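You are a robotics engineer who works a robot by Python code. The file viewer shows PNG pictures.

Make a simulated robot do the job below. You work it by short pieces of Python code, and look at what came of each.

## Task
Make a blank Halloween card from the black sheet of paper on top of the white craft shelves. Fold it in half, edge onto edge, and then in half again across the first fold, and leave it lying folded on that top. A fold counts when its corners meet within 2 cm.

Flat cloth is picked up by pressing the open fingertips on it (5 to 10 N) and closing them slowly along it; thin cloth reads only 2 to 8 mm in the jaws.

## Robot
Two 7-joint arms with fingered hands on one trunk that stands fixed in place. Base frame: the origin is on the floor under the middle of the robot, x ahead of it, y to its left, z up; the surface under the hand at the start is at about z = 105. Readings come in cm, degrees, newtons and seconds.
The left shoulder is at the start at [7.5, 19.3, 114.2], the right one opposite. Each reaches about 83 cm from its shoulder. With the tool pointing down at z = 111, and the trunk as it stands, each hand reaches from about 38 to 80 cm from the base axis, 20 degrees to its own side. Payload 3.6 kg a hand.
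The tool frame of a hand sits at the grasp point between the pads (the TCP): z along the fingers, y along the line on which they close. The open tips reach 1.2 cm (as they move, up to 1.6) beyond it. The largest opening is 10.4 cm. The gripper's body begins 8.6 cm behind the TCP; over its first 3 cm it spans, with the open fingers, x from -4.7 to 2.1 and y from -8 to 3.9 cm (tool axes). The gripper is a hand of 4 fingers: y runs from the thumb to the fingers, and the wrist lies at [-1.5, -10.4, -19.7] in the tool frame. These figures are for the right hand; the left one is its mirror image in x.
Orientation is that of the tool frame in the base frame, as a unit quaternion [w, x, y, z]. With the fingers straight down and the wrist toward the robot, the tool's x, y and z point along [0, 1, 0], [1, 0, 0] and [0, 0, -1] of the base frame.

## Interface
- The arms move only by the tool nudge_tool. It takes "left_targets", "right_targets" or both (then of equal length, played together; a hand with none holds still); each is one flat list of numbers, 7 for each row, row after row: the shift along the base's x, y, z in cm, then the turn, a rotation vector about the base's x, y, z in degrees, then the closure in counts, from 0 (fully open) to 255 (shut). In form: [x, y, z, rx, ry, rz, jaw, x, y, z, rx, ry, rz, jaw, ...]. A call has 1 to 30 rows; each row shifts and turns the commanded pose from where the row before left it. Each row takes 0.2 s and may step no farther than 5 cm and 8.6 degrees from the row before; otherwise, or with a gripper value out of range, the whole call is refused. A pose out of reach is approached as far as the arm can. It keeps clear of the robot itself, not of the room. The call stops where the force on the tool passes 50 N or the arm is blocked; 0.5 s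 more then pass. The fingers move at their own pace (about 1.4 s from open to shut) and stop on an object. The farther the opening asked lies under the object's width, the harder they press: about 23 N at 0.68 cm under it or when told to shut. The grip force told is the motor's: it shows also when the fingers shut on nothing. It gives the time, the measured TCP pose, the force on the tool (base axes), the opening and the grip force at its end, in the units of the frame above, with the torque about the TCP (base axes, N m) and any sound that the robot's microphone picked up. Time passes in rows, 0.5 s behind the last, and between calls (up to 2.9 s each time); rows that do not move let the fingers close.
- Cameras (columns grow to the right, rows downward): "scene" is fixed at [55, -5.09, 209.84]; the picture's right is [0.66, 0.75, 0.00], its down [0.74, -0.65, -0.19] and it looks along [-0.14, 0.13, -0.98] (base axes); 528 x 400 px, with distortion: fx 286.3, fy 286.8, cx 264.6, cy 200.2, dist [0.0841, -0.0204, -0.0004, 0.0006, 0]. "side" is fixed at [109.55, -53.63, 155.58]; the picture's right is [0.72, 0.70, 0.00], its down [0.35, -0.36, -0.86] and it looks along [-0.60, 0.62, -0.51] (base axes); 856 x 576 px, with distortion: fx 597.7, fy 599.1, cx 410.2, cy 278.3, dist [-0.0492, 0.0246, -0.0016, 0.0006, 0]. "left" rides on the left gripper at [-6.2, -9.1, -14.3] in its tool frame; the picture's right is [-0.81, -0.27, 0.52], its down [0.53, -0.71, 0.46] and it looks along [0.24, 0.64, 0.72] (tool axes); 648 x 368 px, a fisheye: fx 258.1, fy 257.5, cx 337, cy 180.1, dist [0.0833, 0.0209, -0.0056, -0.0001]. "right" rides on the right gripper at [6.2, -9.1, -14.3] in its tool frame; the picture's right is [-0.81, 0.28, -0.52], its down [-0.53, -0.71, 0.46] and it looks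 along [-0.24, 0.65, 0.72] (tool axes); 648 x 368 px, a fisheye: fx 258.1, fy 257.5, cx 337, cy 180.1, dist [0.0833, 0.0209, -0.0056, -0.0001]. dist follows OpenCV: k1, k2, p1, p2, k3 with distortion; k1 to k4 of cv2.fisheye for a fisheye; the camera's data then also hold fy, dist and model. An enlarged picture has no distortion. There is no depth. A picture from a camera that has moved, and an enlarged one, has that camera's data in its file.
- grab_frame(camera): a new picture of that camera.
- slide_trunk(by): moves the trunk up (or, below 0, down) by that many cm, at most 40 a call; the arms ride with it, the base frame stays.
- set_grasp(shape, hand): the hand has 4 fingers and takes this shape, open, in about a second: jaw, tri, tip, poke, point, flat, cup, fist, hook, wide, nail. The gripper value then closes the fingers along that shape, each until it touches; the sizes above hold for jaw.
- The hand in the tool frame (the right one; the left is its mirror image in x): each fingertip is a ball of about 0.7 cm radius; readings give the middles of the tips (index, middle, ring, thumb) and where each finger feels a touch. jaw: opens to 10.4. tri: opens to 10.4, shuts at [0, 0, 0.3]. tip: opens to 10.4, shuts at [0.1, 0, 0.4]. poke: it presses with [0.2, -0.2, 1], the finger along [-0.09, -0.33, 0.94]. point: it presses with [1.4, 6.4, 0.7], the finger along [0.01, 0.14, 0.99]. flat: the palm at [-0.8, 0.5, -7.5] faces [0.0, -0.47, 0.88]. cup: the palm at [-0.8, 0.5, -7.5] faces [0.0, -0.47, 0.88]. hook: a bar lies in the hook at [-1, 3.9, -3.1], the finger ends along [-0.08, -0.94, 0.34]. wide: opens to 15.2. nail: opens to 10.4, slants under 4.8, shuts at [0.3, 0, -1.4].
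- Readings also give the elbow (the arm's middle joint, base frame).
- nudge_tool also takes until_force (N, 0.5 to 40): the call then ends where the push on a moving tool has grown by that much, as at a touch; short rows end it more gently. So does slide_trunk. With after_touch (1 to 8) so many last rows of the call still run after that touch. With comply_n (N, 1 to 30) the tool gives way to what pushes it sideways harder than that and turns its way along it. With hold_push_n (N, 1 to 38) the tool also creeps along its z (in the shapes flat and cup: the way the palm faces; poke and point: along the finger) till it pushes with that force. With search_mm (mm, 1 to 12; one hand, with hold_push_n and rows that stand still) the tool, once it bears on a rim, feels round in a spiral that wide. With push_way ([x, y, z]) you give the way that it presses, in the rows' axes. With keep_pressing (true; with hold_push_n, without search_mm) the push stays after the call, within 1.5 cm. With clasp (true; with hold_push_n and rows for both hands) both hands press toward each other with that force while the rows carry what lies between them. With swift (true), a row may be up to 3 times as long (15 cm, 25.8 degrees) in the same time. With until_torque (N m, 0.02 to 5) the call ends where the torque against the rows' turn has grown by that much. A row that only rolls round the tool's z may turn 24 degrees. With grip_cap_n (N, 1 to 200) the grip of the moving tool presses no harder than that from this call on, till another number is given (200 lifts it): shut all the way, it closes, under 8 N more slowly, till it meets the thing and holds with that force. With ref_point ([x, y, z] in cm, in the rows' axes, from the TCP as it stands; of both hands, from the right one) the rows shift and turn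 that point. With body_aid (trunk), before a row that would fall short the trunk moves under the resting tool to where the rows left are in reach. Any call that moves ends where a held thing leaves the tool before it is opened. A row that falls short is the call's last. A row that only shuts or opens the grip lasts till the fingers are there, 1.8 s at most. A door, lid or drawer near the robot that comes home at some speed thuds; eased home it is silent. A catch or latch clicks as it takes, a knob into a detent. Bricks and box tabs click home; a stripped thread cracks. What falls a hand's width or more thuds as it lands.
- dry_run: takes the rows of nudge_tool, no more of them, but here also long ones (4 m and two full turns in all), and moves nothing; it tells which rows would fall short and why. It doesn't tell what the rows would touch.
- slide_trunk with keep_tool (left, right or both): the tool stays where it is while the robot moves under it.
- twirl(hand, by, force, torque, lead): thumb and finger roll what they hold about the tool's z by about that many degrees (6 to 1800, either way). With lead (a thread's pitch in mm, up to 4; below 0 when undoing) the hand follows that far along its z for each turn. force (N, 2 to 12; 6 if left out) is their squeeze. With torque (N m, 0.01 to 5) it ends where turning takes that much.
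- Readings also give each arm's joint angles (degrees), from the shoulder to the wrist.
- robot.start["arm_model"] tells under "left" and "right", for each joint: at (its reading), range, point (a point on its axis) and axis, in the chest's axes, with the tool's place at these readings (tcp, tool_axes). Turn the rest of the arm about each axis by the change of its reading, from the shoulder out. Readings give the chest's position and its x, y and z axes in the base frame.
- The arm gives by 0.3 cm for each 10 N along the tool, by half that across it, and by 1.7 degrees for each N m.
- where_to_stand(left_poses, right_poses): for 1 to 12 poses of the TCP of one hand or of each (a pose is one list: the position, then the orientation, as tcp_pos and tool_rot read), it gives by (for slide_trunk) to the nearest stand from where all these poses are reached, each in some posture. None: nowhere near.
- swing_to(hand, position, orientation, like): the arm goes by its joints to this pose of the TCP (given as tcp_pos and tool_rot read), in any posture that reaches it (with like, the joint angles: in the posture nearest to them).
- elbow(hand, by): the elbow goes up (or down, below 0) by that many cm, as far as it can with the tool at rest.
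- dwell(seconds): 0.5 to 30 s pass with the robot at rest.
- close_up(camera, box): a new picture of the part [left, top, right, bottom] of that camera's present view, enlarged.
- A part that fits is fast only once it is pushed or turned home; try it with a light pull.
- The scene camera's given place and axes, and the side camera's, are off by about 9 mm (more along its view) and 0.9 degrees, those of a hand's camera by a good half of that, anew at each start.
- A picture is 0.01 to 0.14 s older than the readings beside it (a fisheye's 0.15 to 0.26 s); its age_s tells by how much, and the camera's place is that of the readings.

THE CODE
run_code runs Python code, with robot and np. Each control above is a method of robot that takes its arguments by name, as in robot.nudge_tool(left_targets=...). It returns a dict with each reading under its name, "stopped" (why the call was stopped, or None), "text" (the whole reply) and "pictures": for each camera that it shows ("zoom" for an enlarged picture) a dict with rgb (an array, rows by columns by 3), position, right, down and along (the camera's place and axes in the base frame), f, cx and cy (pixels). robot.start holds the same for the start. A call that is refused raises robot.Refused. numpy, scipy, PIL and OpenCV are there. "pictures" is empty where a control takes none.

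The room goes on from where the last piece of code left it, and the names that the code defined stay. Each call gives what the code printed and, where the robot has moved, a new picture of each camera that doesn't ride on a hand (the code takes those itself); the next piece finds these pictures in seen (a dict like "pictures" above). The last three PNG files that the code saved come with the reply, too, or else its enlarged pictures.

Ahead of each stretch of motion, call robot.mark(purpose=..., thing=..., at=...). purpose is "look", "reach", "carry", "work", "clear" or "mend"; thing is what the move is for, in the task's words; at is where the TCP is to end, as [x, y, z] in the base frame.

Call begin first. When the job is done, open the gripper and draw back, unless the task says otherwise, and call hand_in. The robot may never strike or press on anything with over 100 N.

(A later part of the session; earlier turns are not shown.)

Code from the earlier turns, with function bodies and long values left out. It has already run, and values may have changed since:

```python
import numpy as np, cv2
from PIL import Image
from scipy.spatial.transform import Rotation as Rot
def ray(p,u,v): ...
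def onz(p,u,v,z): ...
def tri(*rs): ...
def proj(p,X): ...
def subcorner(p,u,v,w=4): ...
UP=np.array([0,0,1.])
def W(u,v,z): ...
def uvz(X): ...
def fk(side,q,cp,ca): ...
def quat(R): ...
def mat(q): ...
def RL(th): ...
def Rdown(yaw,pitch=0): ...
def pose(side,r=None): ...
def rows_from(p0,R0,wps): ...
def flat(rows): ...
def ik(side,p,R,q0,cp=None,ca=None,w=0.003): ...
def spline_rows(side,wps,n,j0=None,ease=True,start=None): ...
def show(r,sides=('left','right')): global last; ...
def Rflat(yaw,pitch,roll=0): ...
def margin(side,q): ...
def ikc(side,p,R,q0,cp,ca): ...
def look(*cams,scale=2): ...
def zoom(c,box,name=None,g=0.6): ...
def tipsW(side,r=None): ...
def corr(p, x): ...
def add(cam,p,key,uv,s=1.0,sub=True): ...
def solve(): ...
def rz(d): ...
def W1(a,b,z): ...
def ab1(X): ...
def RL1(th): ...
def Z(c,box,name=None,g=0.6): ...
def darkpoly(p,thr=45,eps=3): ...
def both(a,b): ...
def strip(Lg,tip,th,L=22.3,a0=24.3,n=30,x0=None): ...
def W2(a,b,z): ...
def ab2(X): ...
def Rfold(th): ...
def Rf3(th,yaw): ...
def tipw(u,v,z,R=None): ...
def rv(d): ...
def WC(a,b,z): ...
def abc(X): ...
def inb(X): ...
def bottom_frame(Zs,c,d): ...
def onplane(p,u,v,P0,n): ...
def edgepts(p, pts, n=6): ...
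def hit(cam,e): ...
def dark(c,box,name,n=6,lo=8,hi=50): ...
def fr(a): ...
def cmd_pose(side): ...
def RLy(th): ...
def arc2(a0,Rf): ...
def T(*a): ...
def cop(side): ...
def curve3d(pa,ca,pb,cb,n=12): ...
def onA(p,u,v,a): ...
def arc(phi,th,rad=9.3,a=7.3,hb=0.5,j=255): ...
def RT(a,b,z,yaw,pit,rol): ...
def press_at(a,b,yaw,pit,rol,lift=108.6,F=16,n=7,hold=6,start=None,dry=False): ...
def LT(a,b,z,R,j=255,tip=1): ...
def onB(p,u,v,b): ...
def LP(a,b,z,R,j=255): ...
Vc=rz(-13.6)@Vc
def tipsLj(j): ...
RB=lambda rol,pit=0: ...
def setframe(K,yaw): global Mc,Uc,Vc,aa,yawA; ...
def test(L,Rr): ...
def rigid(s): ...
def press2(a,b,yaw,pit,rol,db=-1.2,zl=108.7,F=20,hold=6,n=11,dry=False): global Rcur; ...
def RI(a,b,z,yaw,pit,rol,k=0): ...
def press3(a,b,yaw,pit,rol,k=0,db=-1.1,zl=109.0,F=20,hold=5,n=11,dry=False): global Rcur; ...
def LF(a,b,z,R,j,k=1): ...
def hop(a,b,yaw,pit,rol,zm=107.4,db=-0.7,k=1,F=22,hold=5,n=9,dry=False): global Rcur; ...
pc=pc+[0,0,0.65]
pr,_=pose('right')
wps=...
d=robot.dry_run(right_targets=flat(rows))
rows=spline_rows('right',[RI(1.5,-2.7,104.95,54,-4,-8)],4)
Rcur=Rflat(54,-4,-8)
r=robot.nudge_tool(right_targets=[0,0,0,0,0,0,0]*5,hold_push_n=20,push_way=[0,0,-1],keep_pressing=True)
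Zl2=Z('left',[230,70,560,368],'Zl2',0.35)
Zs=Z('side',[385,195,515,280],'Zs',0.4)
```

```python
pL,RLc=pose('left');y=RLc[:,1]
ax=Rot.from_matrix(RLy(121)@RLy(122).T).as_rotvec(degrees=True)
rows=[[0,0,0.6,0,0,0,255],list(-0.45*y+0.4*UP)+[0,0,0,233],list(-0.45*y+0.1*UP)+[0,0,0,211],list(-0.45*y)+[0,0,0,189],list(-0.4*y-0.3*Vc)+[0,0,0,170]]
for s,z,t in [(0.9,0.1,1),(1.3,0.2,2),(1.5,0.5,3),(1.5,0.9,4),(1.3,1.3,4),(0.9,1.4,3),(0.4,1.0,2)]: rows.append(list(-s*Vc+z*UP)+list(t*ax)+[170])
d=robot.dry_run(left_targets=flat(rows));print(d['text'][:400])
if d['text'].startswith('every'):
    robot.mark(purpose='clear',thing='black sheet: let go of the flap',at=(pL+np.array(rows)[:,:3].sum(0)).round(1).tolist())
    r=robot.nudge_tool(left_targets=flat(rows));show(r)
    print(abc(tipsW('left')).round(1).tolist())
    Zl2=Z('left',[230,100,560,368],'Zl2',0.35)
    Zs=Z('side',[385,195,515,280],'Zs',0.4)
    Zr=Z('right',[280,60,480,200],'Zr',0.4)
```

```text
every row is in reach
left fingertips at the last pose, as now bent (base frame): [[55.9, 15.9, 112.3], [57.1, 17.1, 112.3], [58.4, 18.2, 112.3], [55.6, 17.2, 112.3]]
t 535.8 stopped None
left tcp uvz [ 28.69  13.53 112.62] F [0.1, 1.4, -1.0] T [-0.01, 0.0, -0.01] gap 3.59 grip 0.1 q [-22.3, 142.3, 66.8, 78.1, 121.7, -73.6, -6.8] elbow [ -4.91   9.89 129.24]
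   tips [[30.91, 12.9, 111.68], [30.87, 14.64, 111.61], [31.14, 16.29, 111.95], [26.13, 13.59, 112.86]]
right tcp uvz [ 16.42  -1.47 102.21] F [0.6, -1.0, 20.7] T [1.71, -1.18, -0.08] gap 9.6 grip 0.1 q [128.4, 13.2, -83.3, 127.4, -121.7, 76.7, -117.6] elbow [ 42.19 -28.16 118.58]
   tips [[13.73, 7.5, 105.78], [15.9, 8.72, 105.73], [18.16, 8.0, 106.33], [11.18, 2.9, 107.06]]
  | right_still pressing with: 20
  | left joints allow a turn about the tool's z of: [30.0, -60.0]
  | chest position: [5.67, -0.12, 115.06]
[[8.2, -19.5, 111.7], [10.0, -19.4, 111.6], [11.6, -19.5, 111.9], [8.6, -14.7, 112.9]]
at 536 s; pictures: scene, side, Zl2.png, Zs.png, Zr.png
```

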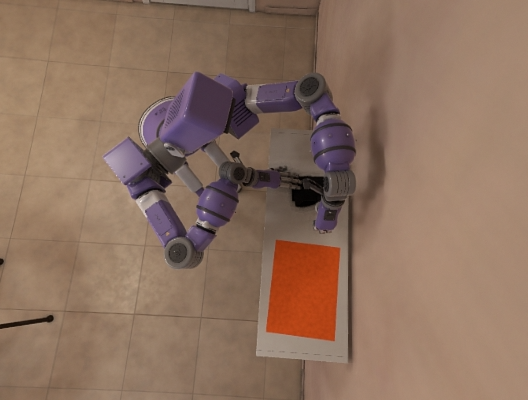

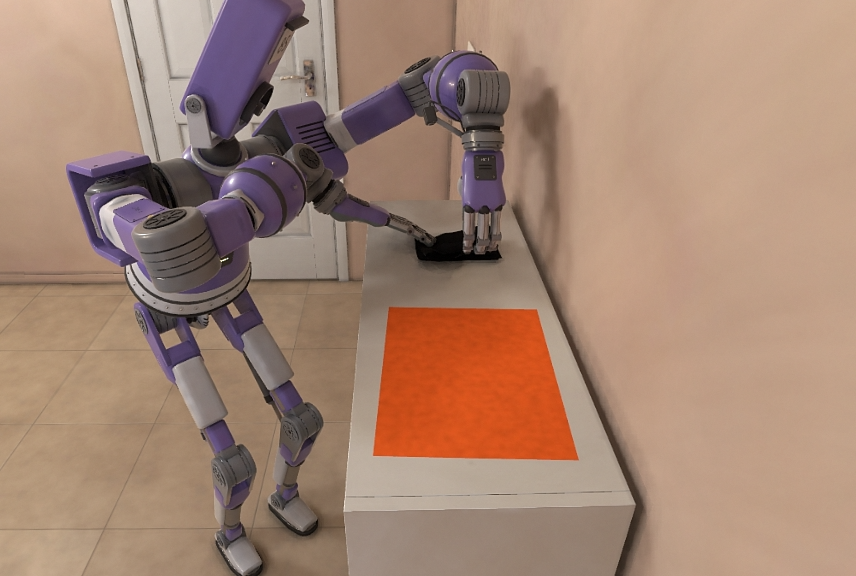

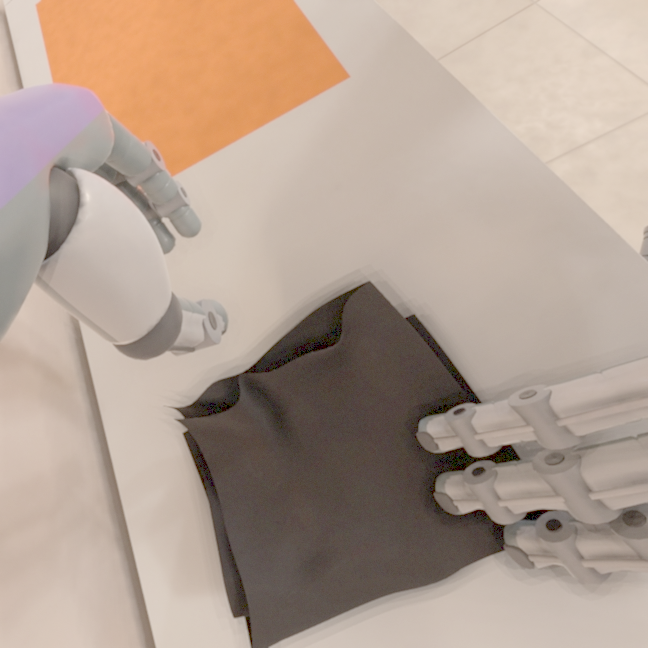

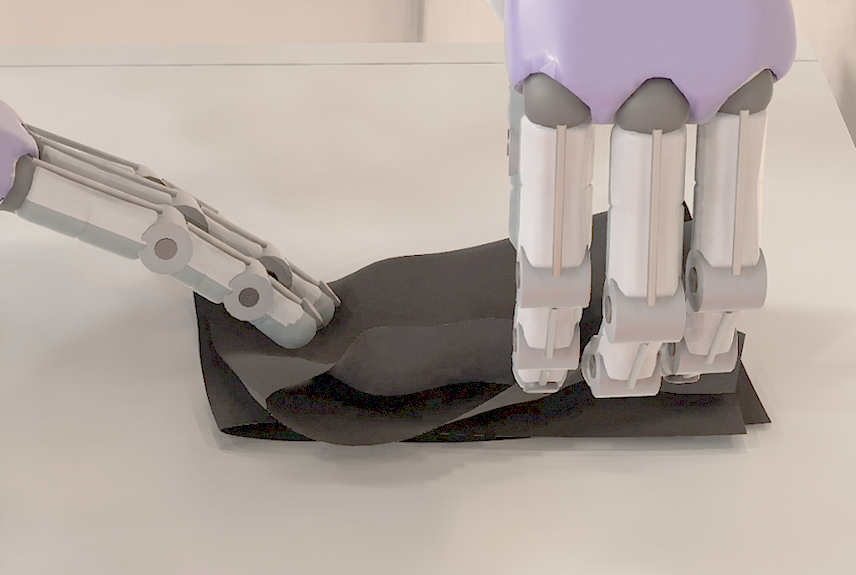

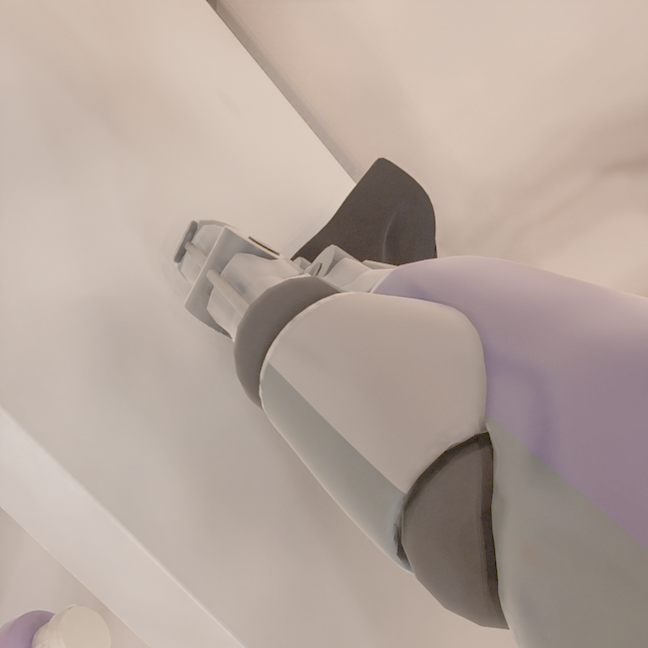

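```python
Zs=Z('side',[385,195,515,280],'zs.png',1.0) if False else None
```

```text
at 536 s; pictures: none, as the robot has not moved
```

```python
Zs=Z('side',[385,195,515,280],'zs.png',0.6)
Zl2=Z('left',[230,100,560,368],'zl.png',0.6)
Zt=Z('scene',[272,145,352,220],'zt.png',0.6)
print(abc(tipsW('right')).round(1), abc(tipsW('left')).round(1))
```

```text
[[  1.8  -2.7 105.8]
 [  3.2  -4.7 105.7]
 [  2.6  -7.  106.3]
 [ -2.9  -0.4 107.1]] [[  8.2 -19.5 111.7]
 [ 10.  -19.4 111.6]
 [ 11.6 -19.5 111.9]
 [  8.6 -14.7 112.9]]
at 536 s; pictures: zs.png.png, zl.png.png, zt.png.png
```

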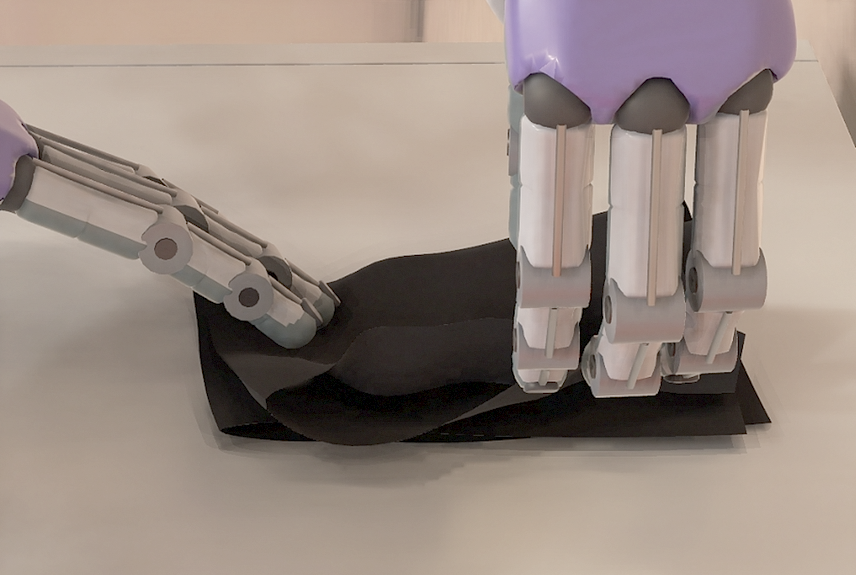

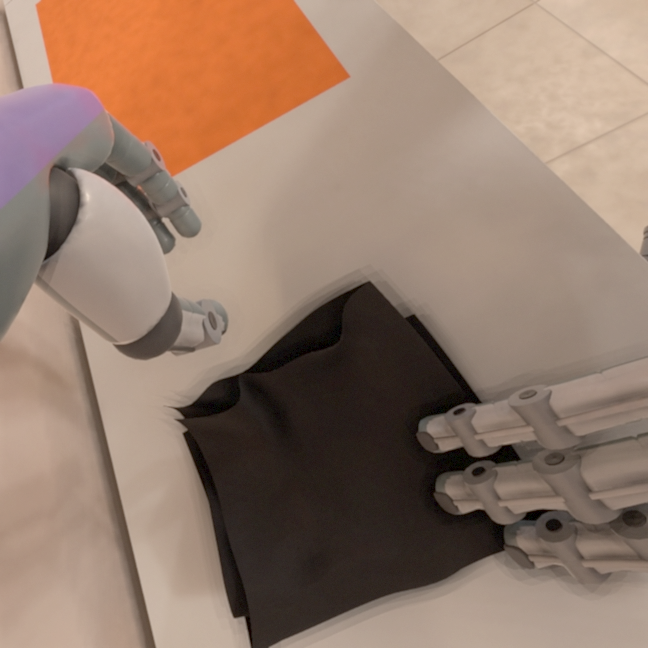

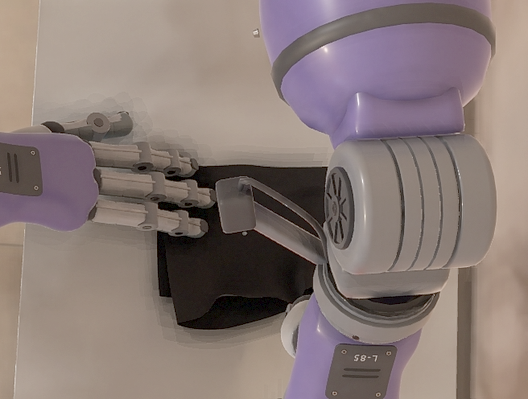

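```python
pc,_=cmd_pose('right');pc=pc+[0,0,0.65];pr,_=pose('right')
R2=Rflat(54,2,-8)
wps=[(pr+[0,0,2.0],Rcur,0),(pr+[0,0,4.5],Rflat(54,-1,-8),0),(pr+[0,0,7.0],R2,0)]
rows=spline_rows('right',wps,8,start=(pc,Rcur))
d=robot.dry_run(right_targets=flat(rows));print(d['text'].split('\n')[0][:300])
if d['text'].startswith('every row'):
    robot.mark(purpose='clear',thing='black sheet: folded card',at=wps[-1][0].round(1).tolist())
    r=robot.nudge_tool(right_targets=flat(rows));Rcur=R2;show(r)
    Zs=Z('side',[385,195,515,280],'zs',0.6)
    Zl2=Z('left',[230,100,560,368],'zl',0.6)
    Zt=Z('scene',[272,145,352,220],'zt',0.6)
    print(abc(tipsW('right')).round(1))
```

```text
every row is in reach
t 538.5 stopped None
left tcp uvz [ 28.59  13.66 112.48] F [0.2, -0.1, 0.0] T [-0.01, 0.01, 0.03] gap 3.59 grip 0.0 q [-22.3, 142.2, 66.8, 78.2, 121.7, -73.6, -6.8] elbow [ -5.     9.89 129.03]
   tips [[30.81, 13.02, 111.54], [30.77, 14.76, 111.47], [31.04, 16.42, 111.81], [26.03, 13.71, 112.72]]
right tcp uvz [ 16.44  -1.63 109.06] F [-0.2, -0.7, -0.6] T [0.02, -0.01, 0.01] gap 0.0 grip 0.0 q [137.2, 9.2, -74.8, 114.4, -99.5, 83.6, -128.0] elbow [ 40.35 -27.54 123.73]
   tips [[13.87, 7.87, 110.97], [16.2, 8.69, 110.12], [18.3, 8.39, 111.48], [11.22, 3.6, 113.0]]
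  | right joints allow a turn about the tool's z of: [120.0, -30.0]
  | chest position: [5.79, 0.1, 114.91]
[[  2.2  -2.8 111. ]
 [  3.2  -5.1 110.1]
 [  3.   -7.2 111.5]
 [ -2.2  -0.4 113. ]]
at 539 s; pictures: scene, side, zs.png, zl.png, zt.png
```

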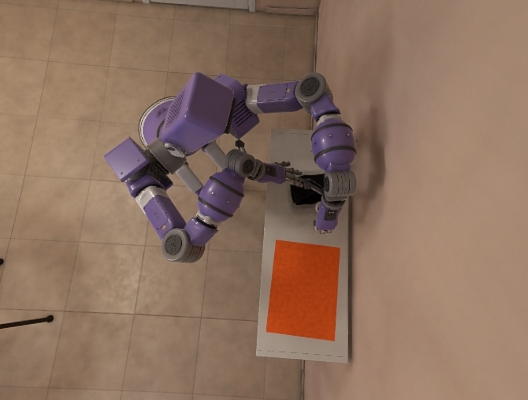

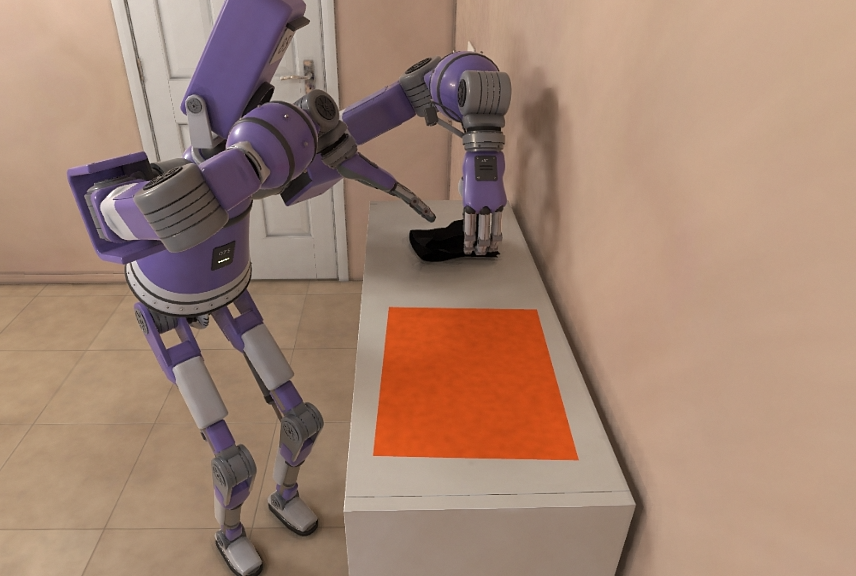

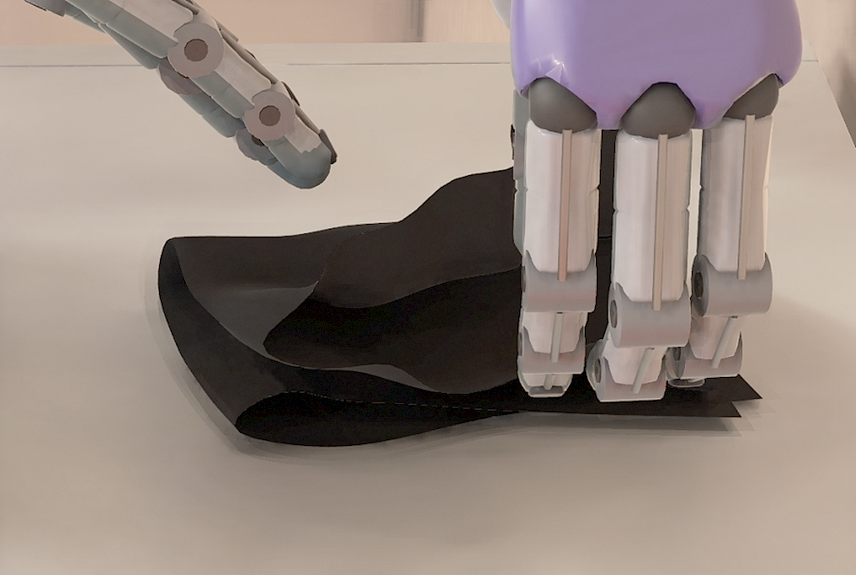

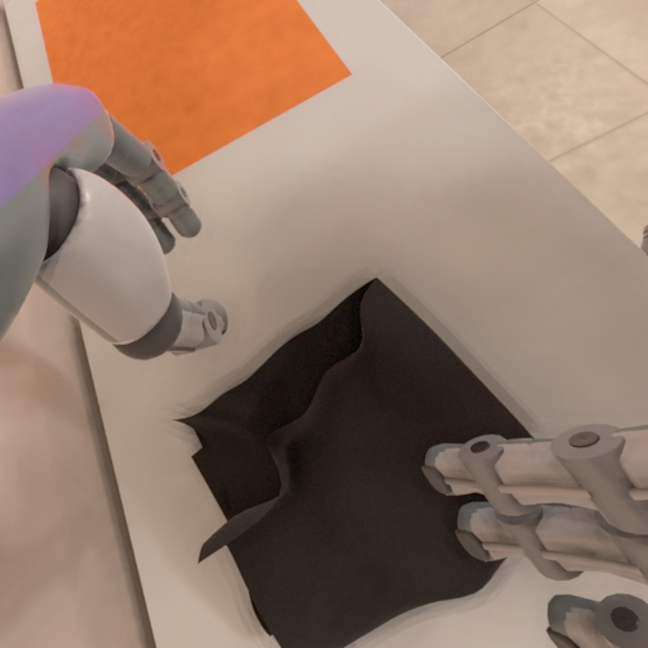

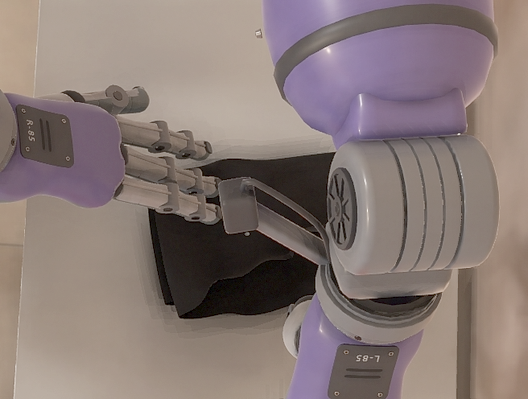

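```python
Zr=Z('right',[250,30,500,260],'zr',0.6)
Zs=Z('side',[385,185,515,275],'zs',0.5)
Zl2=Z('left',[280,170,520,368],'zl',0.5)
```

```text
at 539 s; pictures: zr.png, zs.png, zl.png
```

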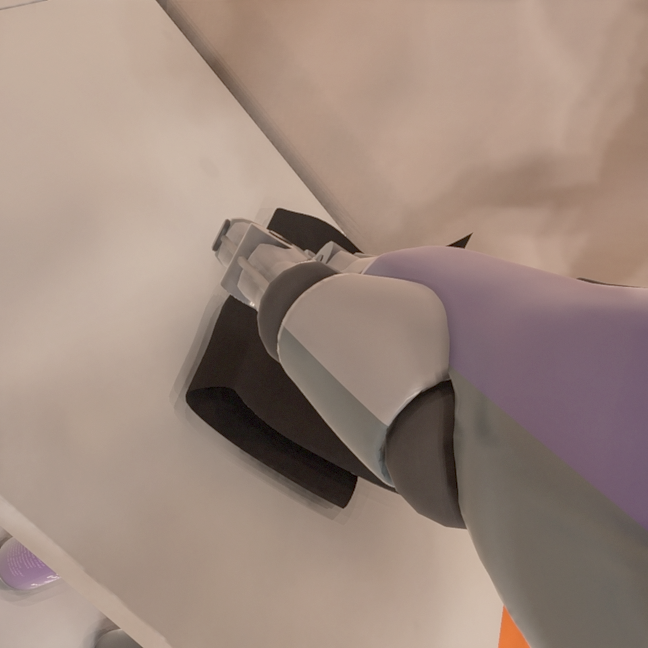

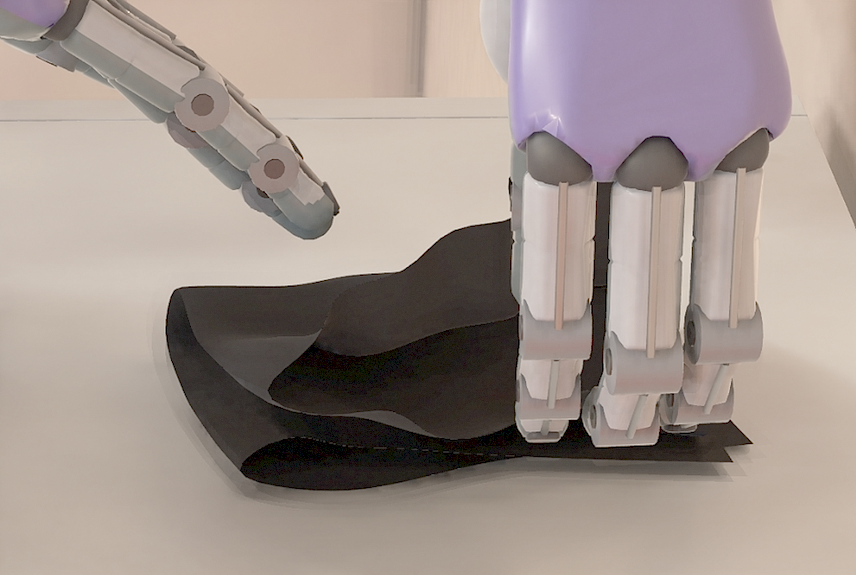

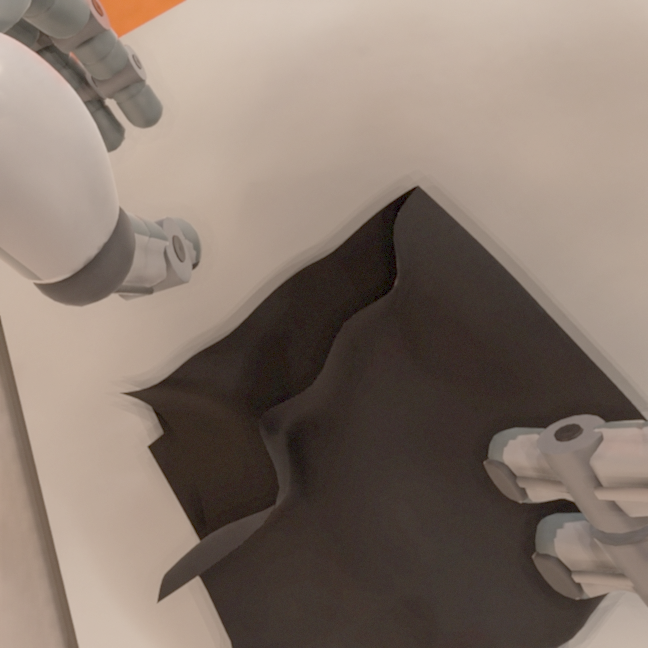

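```python
print('C',T((Zr,472,233),(Zl2,159,601)))
print('M2',T((Zs,270,395),(Zl2,417,187)))
print('M1',T((Zs,243,470),(Zr,345,508)))
print('K',T((Zs,168,320),(Zr,187,398)))
for n,(u,v) in dict(A=(733,462),D=(752,443)).items(): print(n,[abc(onz(Zs,u,v,z)).round(1).tolist() for z in (105.1,105.6,106.5)])
for n,(u,v) in dict(p1=(122,393),p2=(150,447)).items(): print(n,[abc(onz(Zl2,u,v,z)).round(1).tolist() for z in (105.1,105.6,106.5,107.5)])
print('A?',T((Zs,733,462),(Zl2,122,393)),T((Zs,752,443),(Zl2,150,447)),T((Zs,752,443),(Zl2,122,393)))
Zs3=Z('side',[455,200,510,265],'zs3',0.45)
Zl3=Z('left',[290,255,400,368],'zl3',0.45)
Zt=Z('scene',[280,160,340,215],'zt',0.45)
```

```text
C ([11.3, -7.5, 114.5], [0.06, 0.06])
M2 ([1.5, -13.7, 109.0], [0.1, 0.1])
M1 ([1.0, -12.7, 106.2], [0.05, 0.05])
K ([-1.1, -3.5, 106.1], [0.12, 0.12])
A [[14.7, -10.3, 105.1], [14.6, -11.2, 105.6], [14.3, -12.9, 106.5]]
D [[15.4, -9.2, 105.1], [15.2, -10.1, 105.6], [14.9, -11.8, 106.5]]
p1 [[15.9, -11.3, 105.1], [15.6, -11.3, 105.6], [15.1, -11.4, 106.5], [14.6, -11.4, 107.5]]
p2 [[15.4, -9.1, 105.1], [15.1, -9.2, 105.6], [14.7, -9.3, 106.5], [14.1, -9.4, 107.5]]
A? ([14.9, -11.4, 106.0], [0.46, 0.46]) ([15.4, -9.1, 105.1], [0.0, 0.0]) ([15.1, -11.4, 106.3], [0.11, 0.11])
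at 539 s; pictures: zs3.png, zl3.png, zt.png
```

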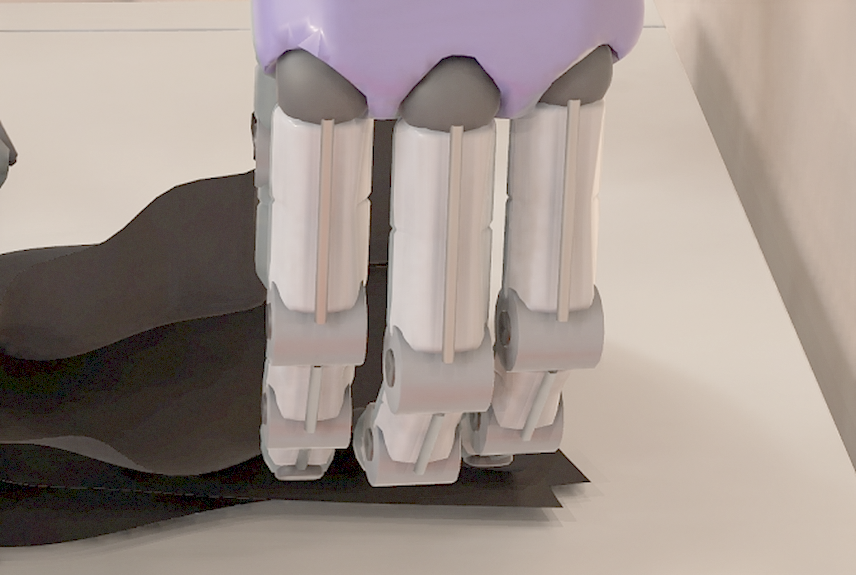

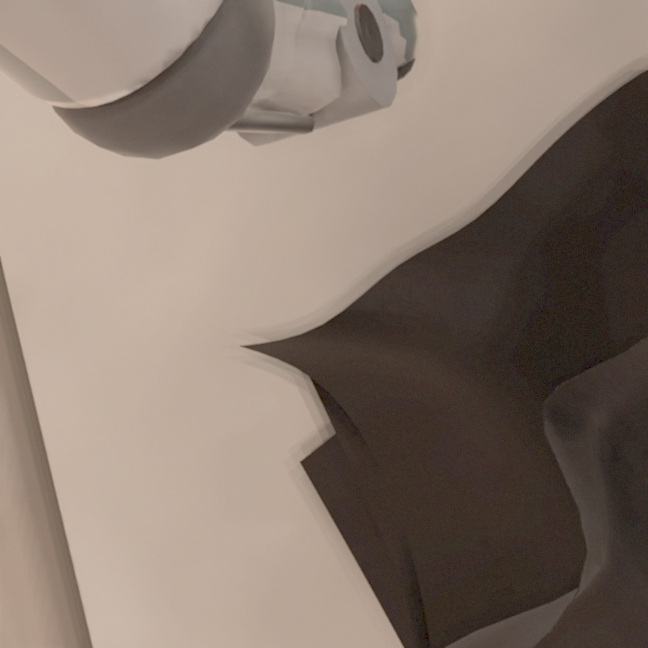

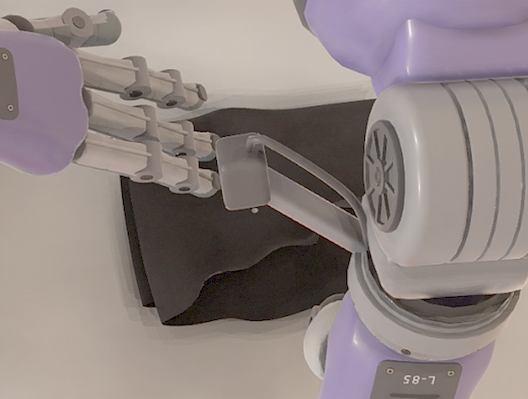

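```python
print(abc(Zl2['position']).round(1),abc(Zr['position']).round(1),abc(Zs['position']).round(1),abc(Zt['position']).round(1))
pl=robot.grab_frame(camera='left')['pictures']['left'];pr_=robot.grab_frame(camera='right')['pictures']['right']
im=np.vstack([pl['rgb'],pr_['rgb']]);Image.fromarray((255*(im/255.)**0.6).astype(np.uint8)).resize((1296,1472),Image.LANCZOS).save('both.png')
try:
    import mujoco;print('mujoco',mujoco.__version__)
except Exception as e: print(e)
try:
    import numba;print('numba')
except Exception as e: print(e)
```

```text
[  2.8 -12.  128.7] [-16.7   0.3 122.6] [  -1.7 -104.4  155.8] [ -7.3 -31.5 208.8]
mujoco 3.10.0
No module named 'numba'
at 539 s; pictures: both.png
```

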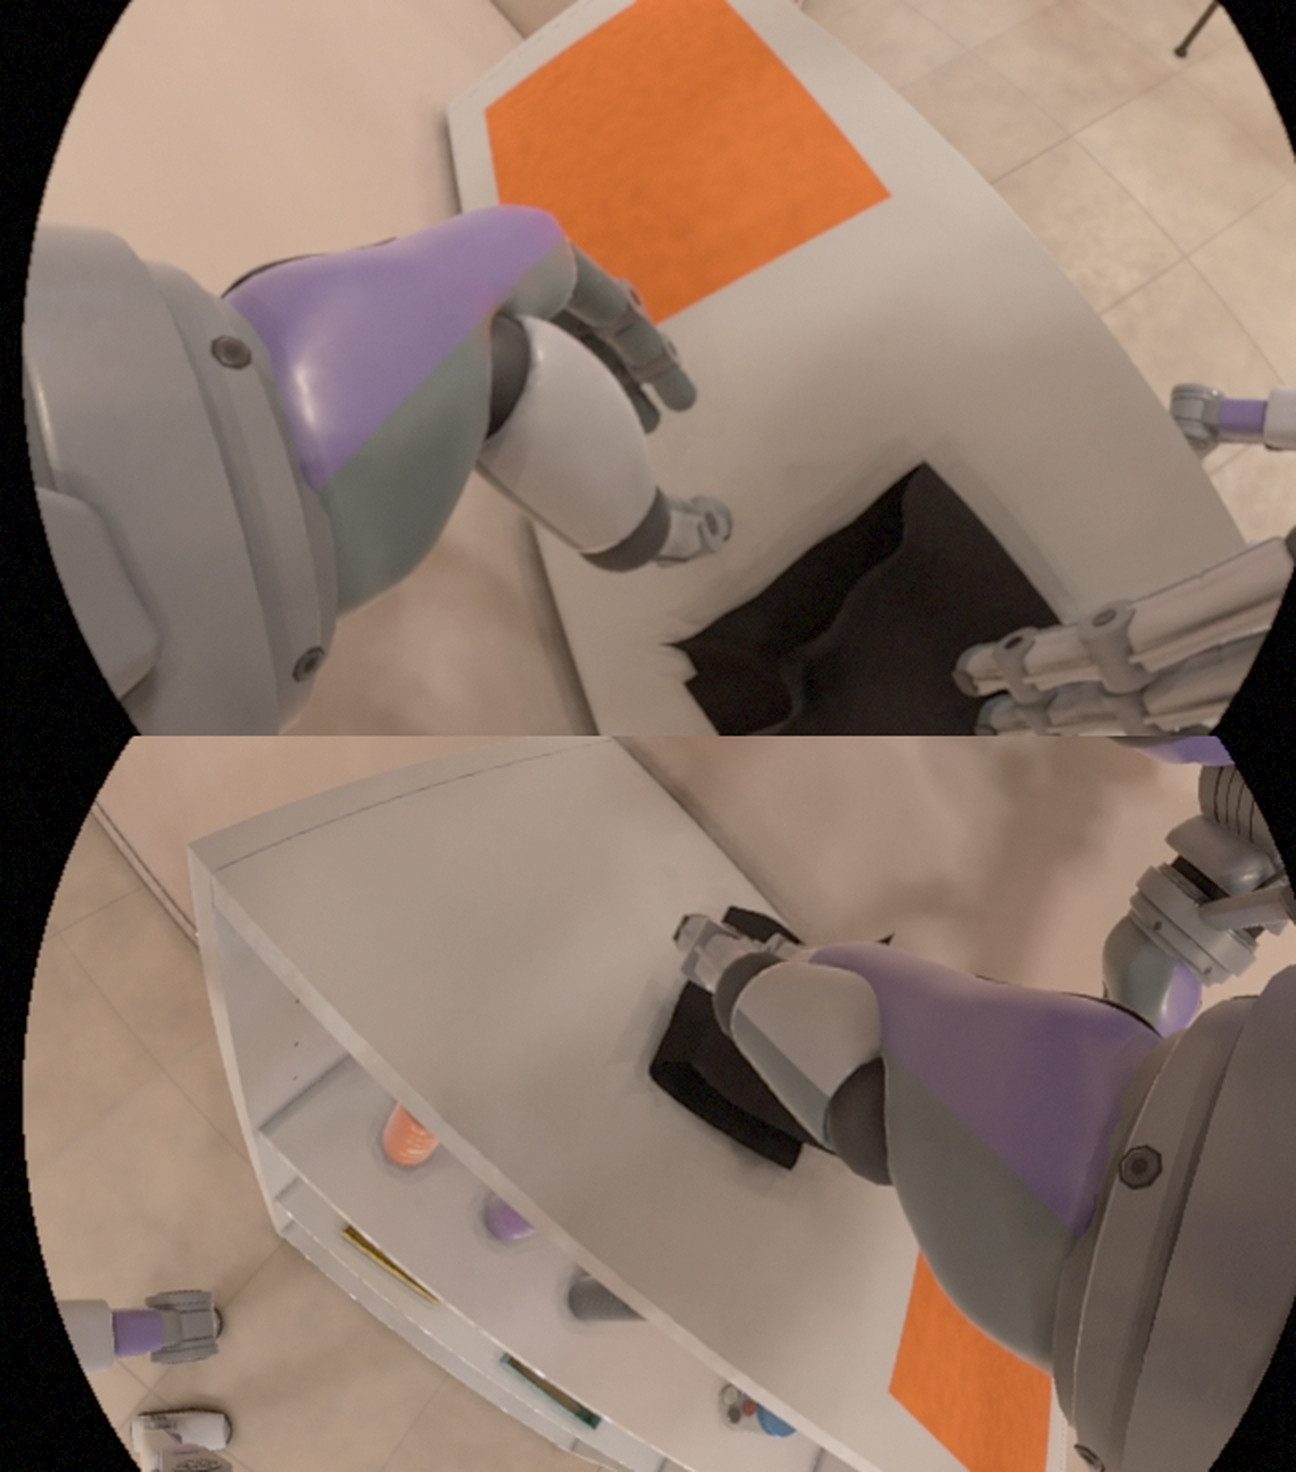

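```python
def proj(p,X):
    d=np.array(X)-np.array(p['position']);x=d@np.array(p['right']);y=d@np.array(p['down']);z=d@np.array(p['along'])
    return np.array([p['cx']+p['f']*x/z,p['cy']+p.get('fy',p['f'])*y/z]).T
print(proj(Zs,WC(11.3,-7.5,114.5)))
cs=[(270,395),(290,368),(315,345),(325,320),(345,290),(400,272),(425,250),(455,230),(515,218)]
cl=[(417,187),(397,225),(396,285),(345,322),(315,380),(262,420),(277,470),(278,503),(215,535),(165,575),(159,601)]
print(curve3d(Zs,cs,Zl2,cl,12).round(1))
cs=[(270,395),(280,408),(310,416),(350,414),(390,411),(415,425),(450,438),(490,434),(515,425)]
cl=[(417,187),(380,210),(340,245),(290,275),(250,318),(200,352),(150,387),(122,393)]
print(curve3d(Zs,cs,Zl2,cl,9).round(1))
Zl4=Z('left',[300,280,460,368],'zl4',0.4)
Zs4=Z('side',[400,205,475,260],'zs4',0.35)
```

```text
[620.09 111.4 ]
[[  1.6 -13.5 108.9   0. ]
 [  2.1 -13.2 109.4   0. ]
 [  2.6 -12.7 109.8   0. ]
 [  3.1 -12.  110.2   0. ]
 [  3.5 -11.4 110.6   0. ]
 [  4.  -11.3 111.1   0. ]
 [  4.8 -11.1 111.3   0. ]
 [  5.5 -10.8 111.5   0. ]
 [  6.1 -10.4 111.8   0. ]
 [  6.8 -10.  112.1   0. ]
 [  7.6  -9.8 112.2   0. ]
 [  8.5  -8.4 111.7   0. ]]
[[  1.6 -13.7 109.    0. ]
 [  2.3 -13.6 108.4   0. ]
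 [  3.2 -13.4 108.3   0. ]
 [  4.1 -13.2 108.2   0. ]
 [  4.9 -13.  108.1   0. ]
 [  5.7 -13.  107.6   0. ]
 [  6.6 -12.9 107.3   0. ]
 [  7.5 -12.6 107.2   0. ]
 [  8.3 -12.2 107.3   0. ]]
at 539 s; pictures: zl4.png, zs4.png
```

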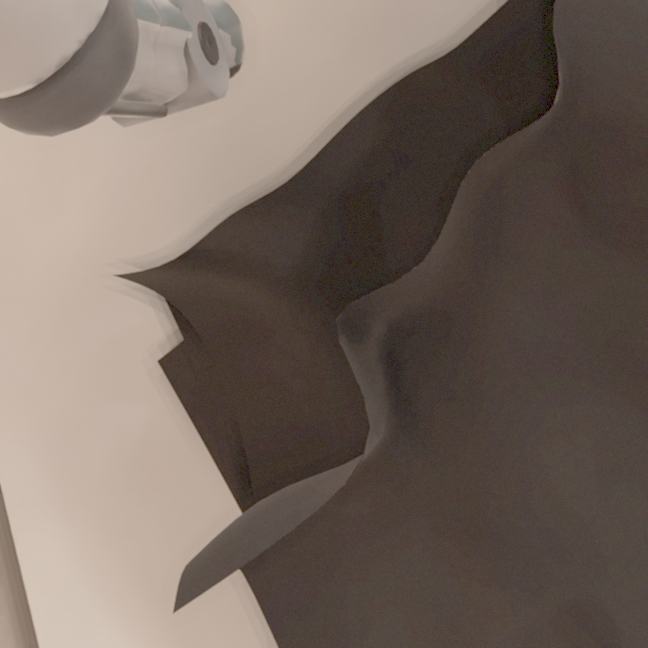

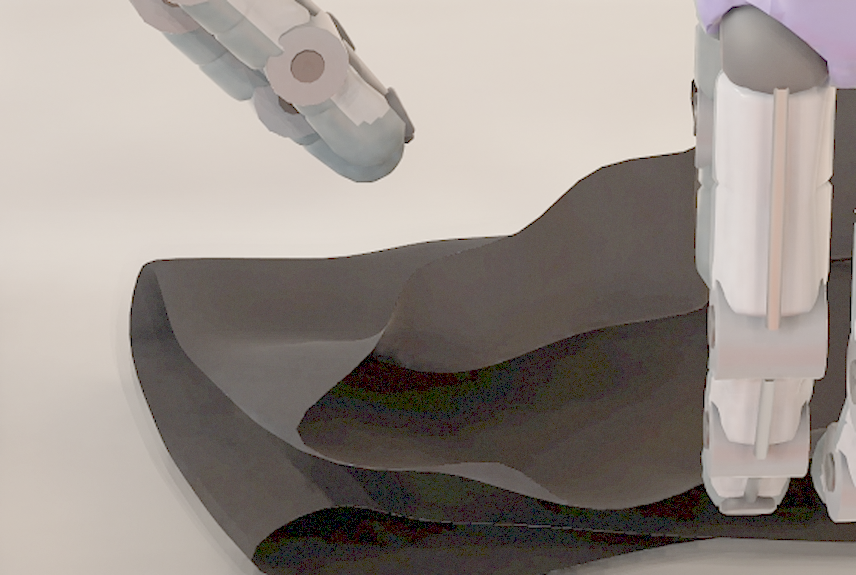

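```python
import time,os,types
print(os.cpu_count())
fs=[k for k,v in globals().items() if isinstance(v,types.FunctionType)]
print(fs)
```

```text
2
['ray', 'onz', 'tri', 'proj', 'subcorner', 'W', 'uvz', 'fk', 'quat', 'mat', 'RL', 'Rdown', 'pose', 'rows_from', 'flat', 'least_squares', 'ik', 'spline_rows', 'show', 'Rflat', 'margin', 'ikc', 'look', 'zoom', 'tipsW', 'corr', 'add', 'solve', 'rz', 'W1', 'ab1', 'RL1', 'Z', 'darkpoly', 'both', 'minimize', 'strip', 'W2', 'ab2', 'Rfold', 'arc', 'Rf3', 'tipw', 'rv', 'WC', 'abc', 'inb', 'bottom_frame', 'onplane', 'edgepts', 'hit', 'dark', 'brentq', 'fr', 'cmd_pose', 'RLy', 'arc2', 'T', 'cop', 'fn', 'curve3d', 'onA', 'RT', 'press_at', 'LT', 'onB', 'LP', 'tipsLj', 'RB', 'f', 'setframe', 'test', 'rigid', 'press2', 'RI', 'press3', 'LF', 'hop']
at 539 s; pictures: none, as the robot has not moved
```

```python
import shutil
print(shutil.which('gcc'),shutil.which('cc'),shutil.which('g++'),shutil.which('clang'))
```

```text
None None None None
at 539 s; pictures: none, as the robot has not moved
```

```python
src=r'''
import numpy as np, mujoco, time
NS,NT=25,19; H=0.01271
def vid(i,j): return i*NT+j
def tris(diag):
    T=[]
    for i in range(NS-1):
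        for j in range(NT-1):
            a,b,c,d=vid(i,j),vid(i+1,j),vid(i+1,j+1),vid(i,j+1)
            dd=diag if diag in(0,1) else (i+j)%2
            T+=[(a,b,c),(a,c,d)] if dd==0 else [(a,b,d),(b,c,d)]
    return np.array(T)
class Sheet:
    def __init__(s,Lg=5.0,diag=0,rad=0.0004,dt=0.0005,rho=0.1,yld=62,balls=0,mu=0.25):
        s.T=tris(diag); I,J=np.meshgrid(np.arange(NS),np.arange(NT),indexing='ij')
        s.I=I.ravel()-12; s.J=J.ravel()-9
        s.X0=np.stack([s.I*H,s.J*H,0*s.I+0.0],1)
        s.mass=rho*H*H*(NS-1)*(NT-1); s.B=rho*9.81*(Lg/100)**3
        pts=' '.join('%.6f'%x for x in s.X0.ravel()); el=' '.join(map(str,s.T.ravel()))
        bs=''.join('<body mocap="true" pos="0 0 1"><geom type="sphere" size="0.007" friction="0.6" priority="1" solref="0.002 1" contype="2" conaffinity="0"/></body>' for k in range(balls))
        xml=f"""<mujoco><option timestep="{dt}" solver="CG" iterations="40" tolerance="1e-7" jacobian="sparse" integrator="Euler"/><size memory="200M"/>
        <worldbody><geom type="plane" size="1 1 .1" pos="0 0 {-rad}" friction="{mu}" solref="0.002 1"/>{bs}
        <flexcomp name="p" type="direct" dim="2" radius="{rad}" mass="{s.mass}" point="{pts}" element="{el}">
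        <edge equality="true" solref="0.002 1" solimp="0.95 0.99 0.001"/><contact conaffinity="3" selfcollide="auto" internal="false" friction="{mu}" solref="0.002 1" solimp="0.95 0.99 0.0005"/></flexcomp></worldbody></mujoco>"""
        s.m=mujoco.MjModel.from_xml_string(xml); s.d=mujoco.MjData(s.m)
        E={}
        for t in s.T:
            for k in range(3): E[(t[k],t[(k+1)%3])]=t[(k+2)%3]
        s.hg=np.array([(a,b,c,E[(b,a)]) for (a,b),c in E.items() if a<b and (b,a) in E])
        l2=((s.X0[s.hg[:,0]]-s.X0[s.hg[:,1]])**2).sum(1); s.k=s.B*l2/(H*H)
        s.th0=np.zeros(len(s.hg)); s.yld=np.radians(yld); s.vm=s.mass/len(s.X0); s.prev=None
        s.idx=(s.hg.T.ravel()[:,None]*3+np.arange(3)).ravel()
    @property
    def X(s): return s.X0+s.d.qpos.reshape(-1,3)
    def setX(s,X): s.d.qpos[:]=(X-s.X0).ravel(); s.d.qvel[:]=0; s.prev=None
    def ang(s,X):
        p0,p1,p2,p3=[X[s.hg[:,k]] for k in range(4)]
        e=p1-p0;l=np.sqrt((e*e).sum(1));a=p2-p0;b=p3-p0;n1=cr(e,a);n2=cr(b,e)
        th=np.arctan2((cr(n2,n1)*e).sum(1)/l,(n1*n2).sum(1))
        if s.prev is not None: th=s.prev+(th-s.prev+np.pi)%(2*np.pi)-np.pi
        g2=n1*(l/(n1*n1).sum(1))[:,None];g3=n2*(l/(n2*n2).sum(1))[:,None]
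        wa=((a*e).sum(1)/l**2)[:,None];wb=((b*e).sum(1)/l**2)[:,None]
        return th,np.concatenate([-(1-wa)*g2-(1-wb)*g3,-wa*g2-wb*g3,g2,g3])
    def step(s,n,damp=20,plastic=True,ext=None):
        for _ in range(n):
            th,g=s.ang(s.X); s.prev=th
            if plastic: s.th0=np.clip(s.th0,th-s.yld,th+s.yld)
            M=np.tile(-s.k*(th-s.th0),4)
            f=np.bincount(s.idx,(g*M[:,None]).ravel(),len(s.X0)*3)-damp*s.vm*s.d.qvel
            if ext is not None: f=f+ext(s).ravel()
            s.d.qfrc_applied[:]=f; mujoco.mj_step(s.m,s.d)
    def line(s,i=None,j=None,ir=(-99,99),jr=(-99,99)):
        a,b=s.hg[:,0],s.hg[:,1]
        m=((s.I[a]==i)&(s.I[b]==i)) if i is not None else ((s.J[a]==j)&(s.J[b]==j))
        mi=(s.I[a]+s.I[b])/2;mj=(s.J[a]+s.J[b])/2
        return m&(mi>=ir[0])&(mi<=ir[1])&(mj>=jr[0])&(mj<=jr[1])
    def folded(s,h=0.0012,two=True):
        I,J=s.I,s.J; x=np.abs(I)*H; sg=np.sign(I)
        if not two: return np.stack([x,J*H,(sg+1)*h/2],1)
        n=(sg+1)*h/2  # 0 outer, h inner
        z=np.where(J<0,n,np.where(J>0,3*h-n,1.5*h)); y=-np.abs(J)*H+np.where(J==0,(h-n)*1.5-0.75*h,0)
        x=x-np.where(I==0,0,0)
        return np.stack([x,y,z],1)
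    def corners(s):
        X=s.X*100;g=lambda i,j:X[vid(i+12,j+9)]
        return dict(A=g(12,-9),B=g(12,9),C=g(-12,9),D=g(-12,-9),M1=g(0,-9),M2=g(0,9),K=g(0,0),Ho=g(-12,0),Hi=g(12,0))
def cr(a,b): return np.stack([a[:,1]*b[:,2]-a[:,2]*b[:,1],a[:,2]*b[:,0]-a[:,0]*b[:,2],a[:,0]*b[:,1]-a[:,1]*b[:,0]],1)
'''
open('mysheet.py','w').write(src)
import importlib,sys
sys.path.insert(0,os.getcwd())
import mysheet;importlib.reload(mysheet)
S=mysheet.Sheet()
S.setX(S.folded(two=False));th,g=S.ang(S.X);m=S.line(i=0);print(np.degrees(th[m])[:3])
# gradient check
X=S.X+np.random.randn(*S.X.shape)*1e-4;th,g=S.ang(X);e=5;dX=np.random.randn(*X.shape)*1e-8;th2,_=S.ang(X+dX);n=len(th)
print(th2[e]-th[e],sum(g[k*n+e]@dX[S.hg[e,k]] for k in range(4)))
S.th0[m]=np.sign(th[m])*np.radians(112)
t=time.time();S.step(200);print(time.time()-t,S.d.ncon)
print({k:v.round(1).tolist() for k,v in S.corners().items()})
```

```text
[-174.59 -174.59 -174.59]
-6.624262966631322e-08 -6.624297133026443e-08
1.985318899154663 57
{'A': [15.5, -10.9, 0.1], 'B': [14.8, 11.9, 0.1], 'C': [15.3, 11.4, -0.0], 'D': [15.2, -11.5, -0.0], 'M1': [0.4, -11.4, 1.5], 'M2': [0.1, 11.4, 0.1], 'K': [0.1, 0.0, 0.7], 'Ho': [15.3, -0.1, -0.0], 'Hi': [15.2, 0.5, 0.1]}
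at 539 s; pictures: none, as the robot has not moved
```

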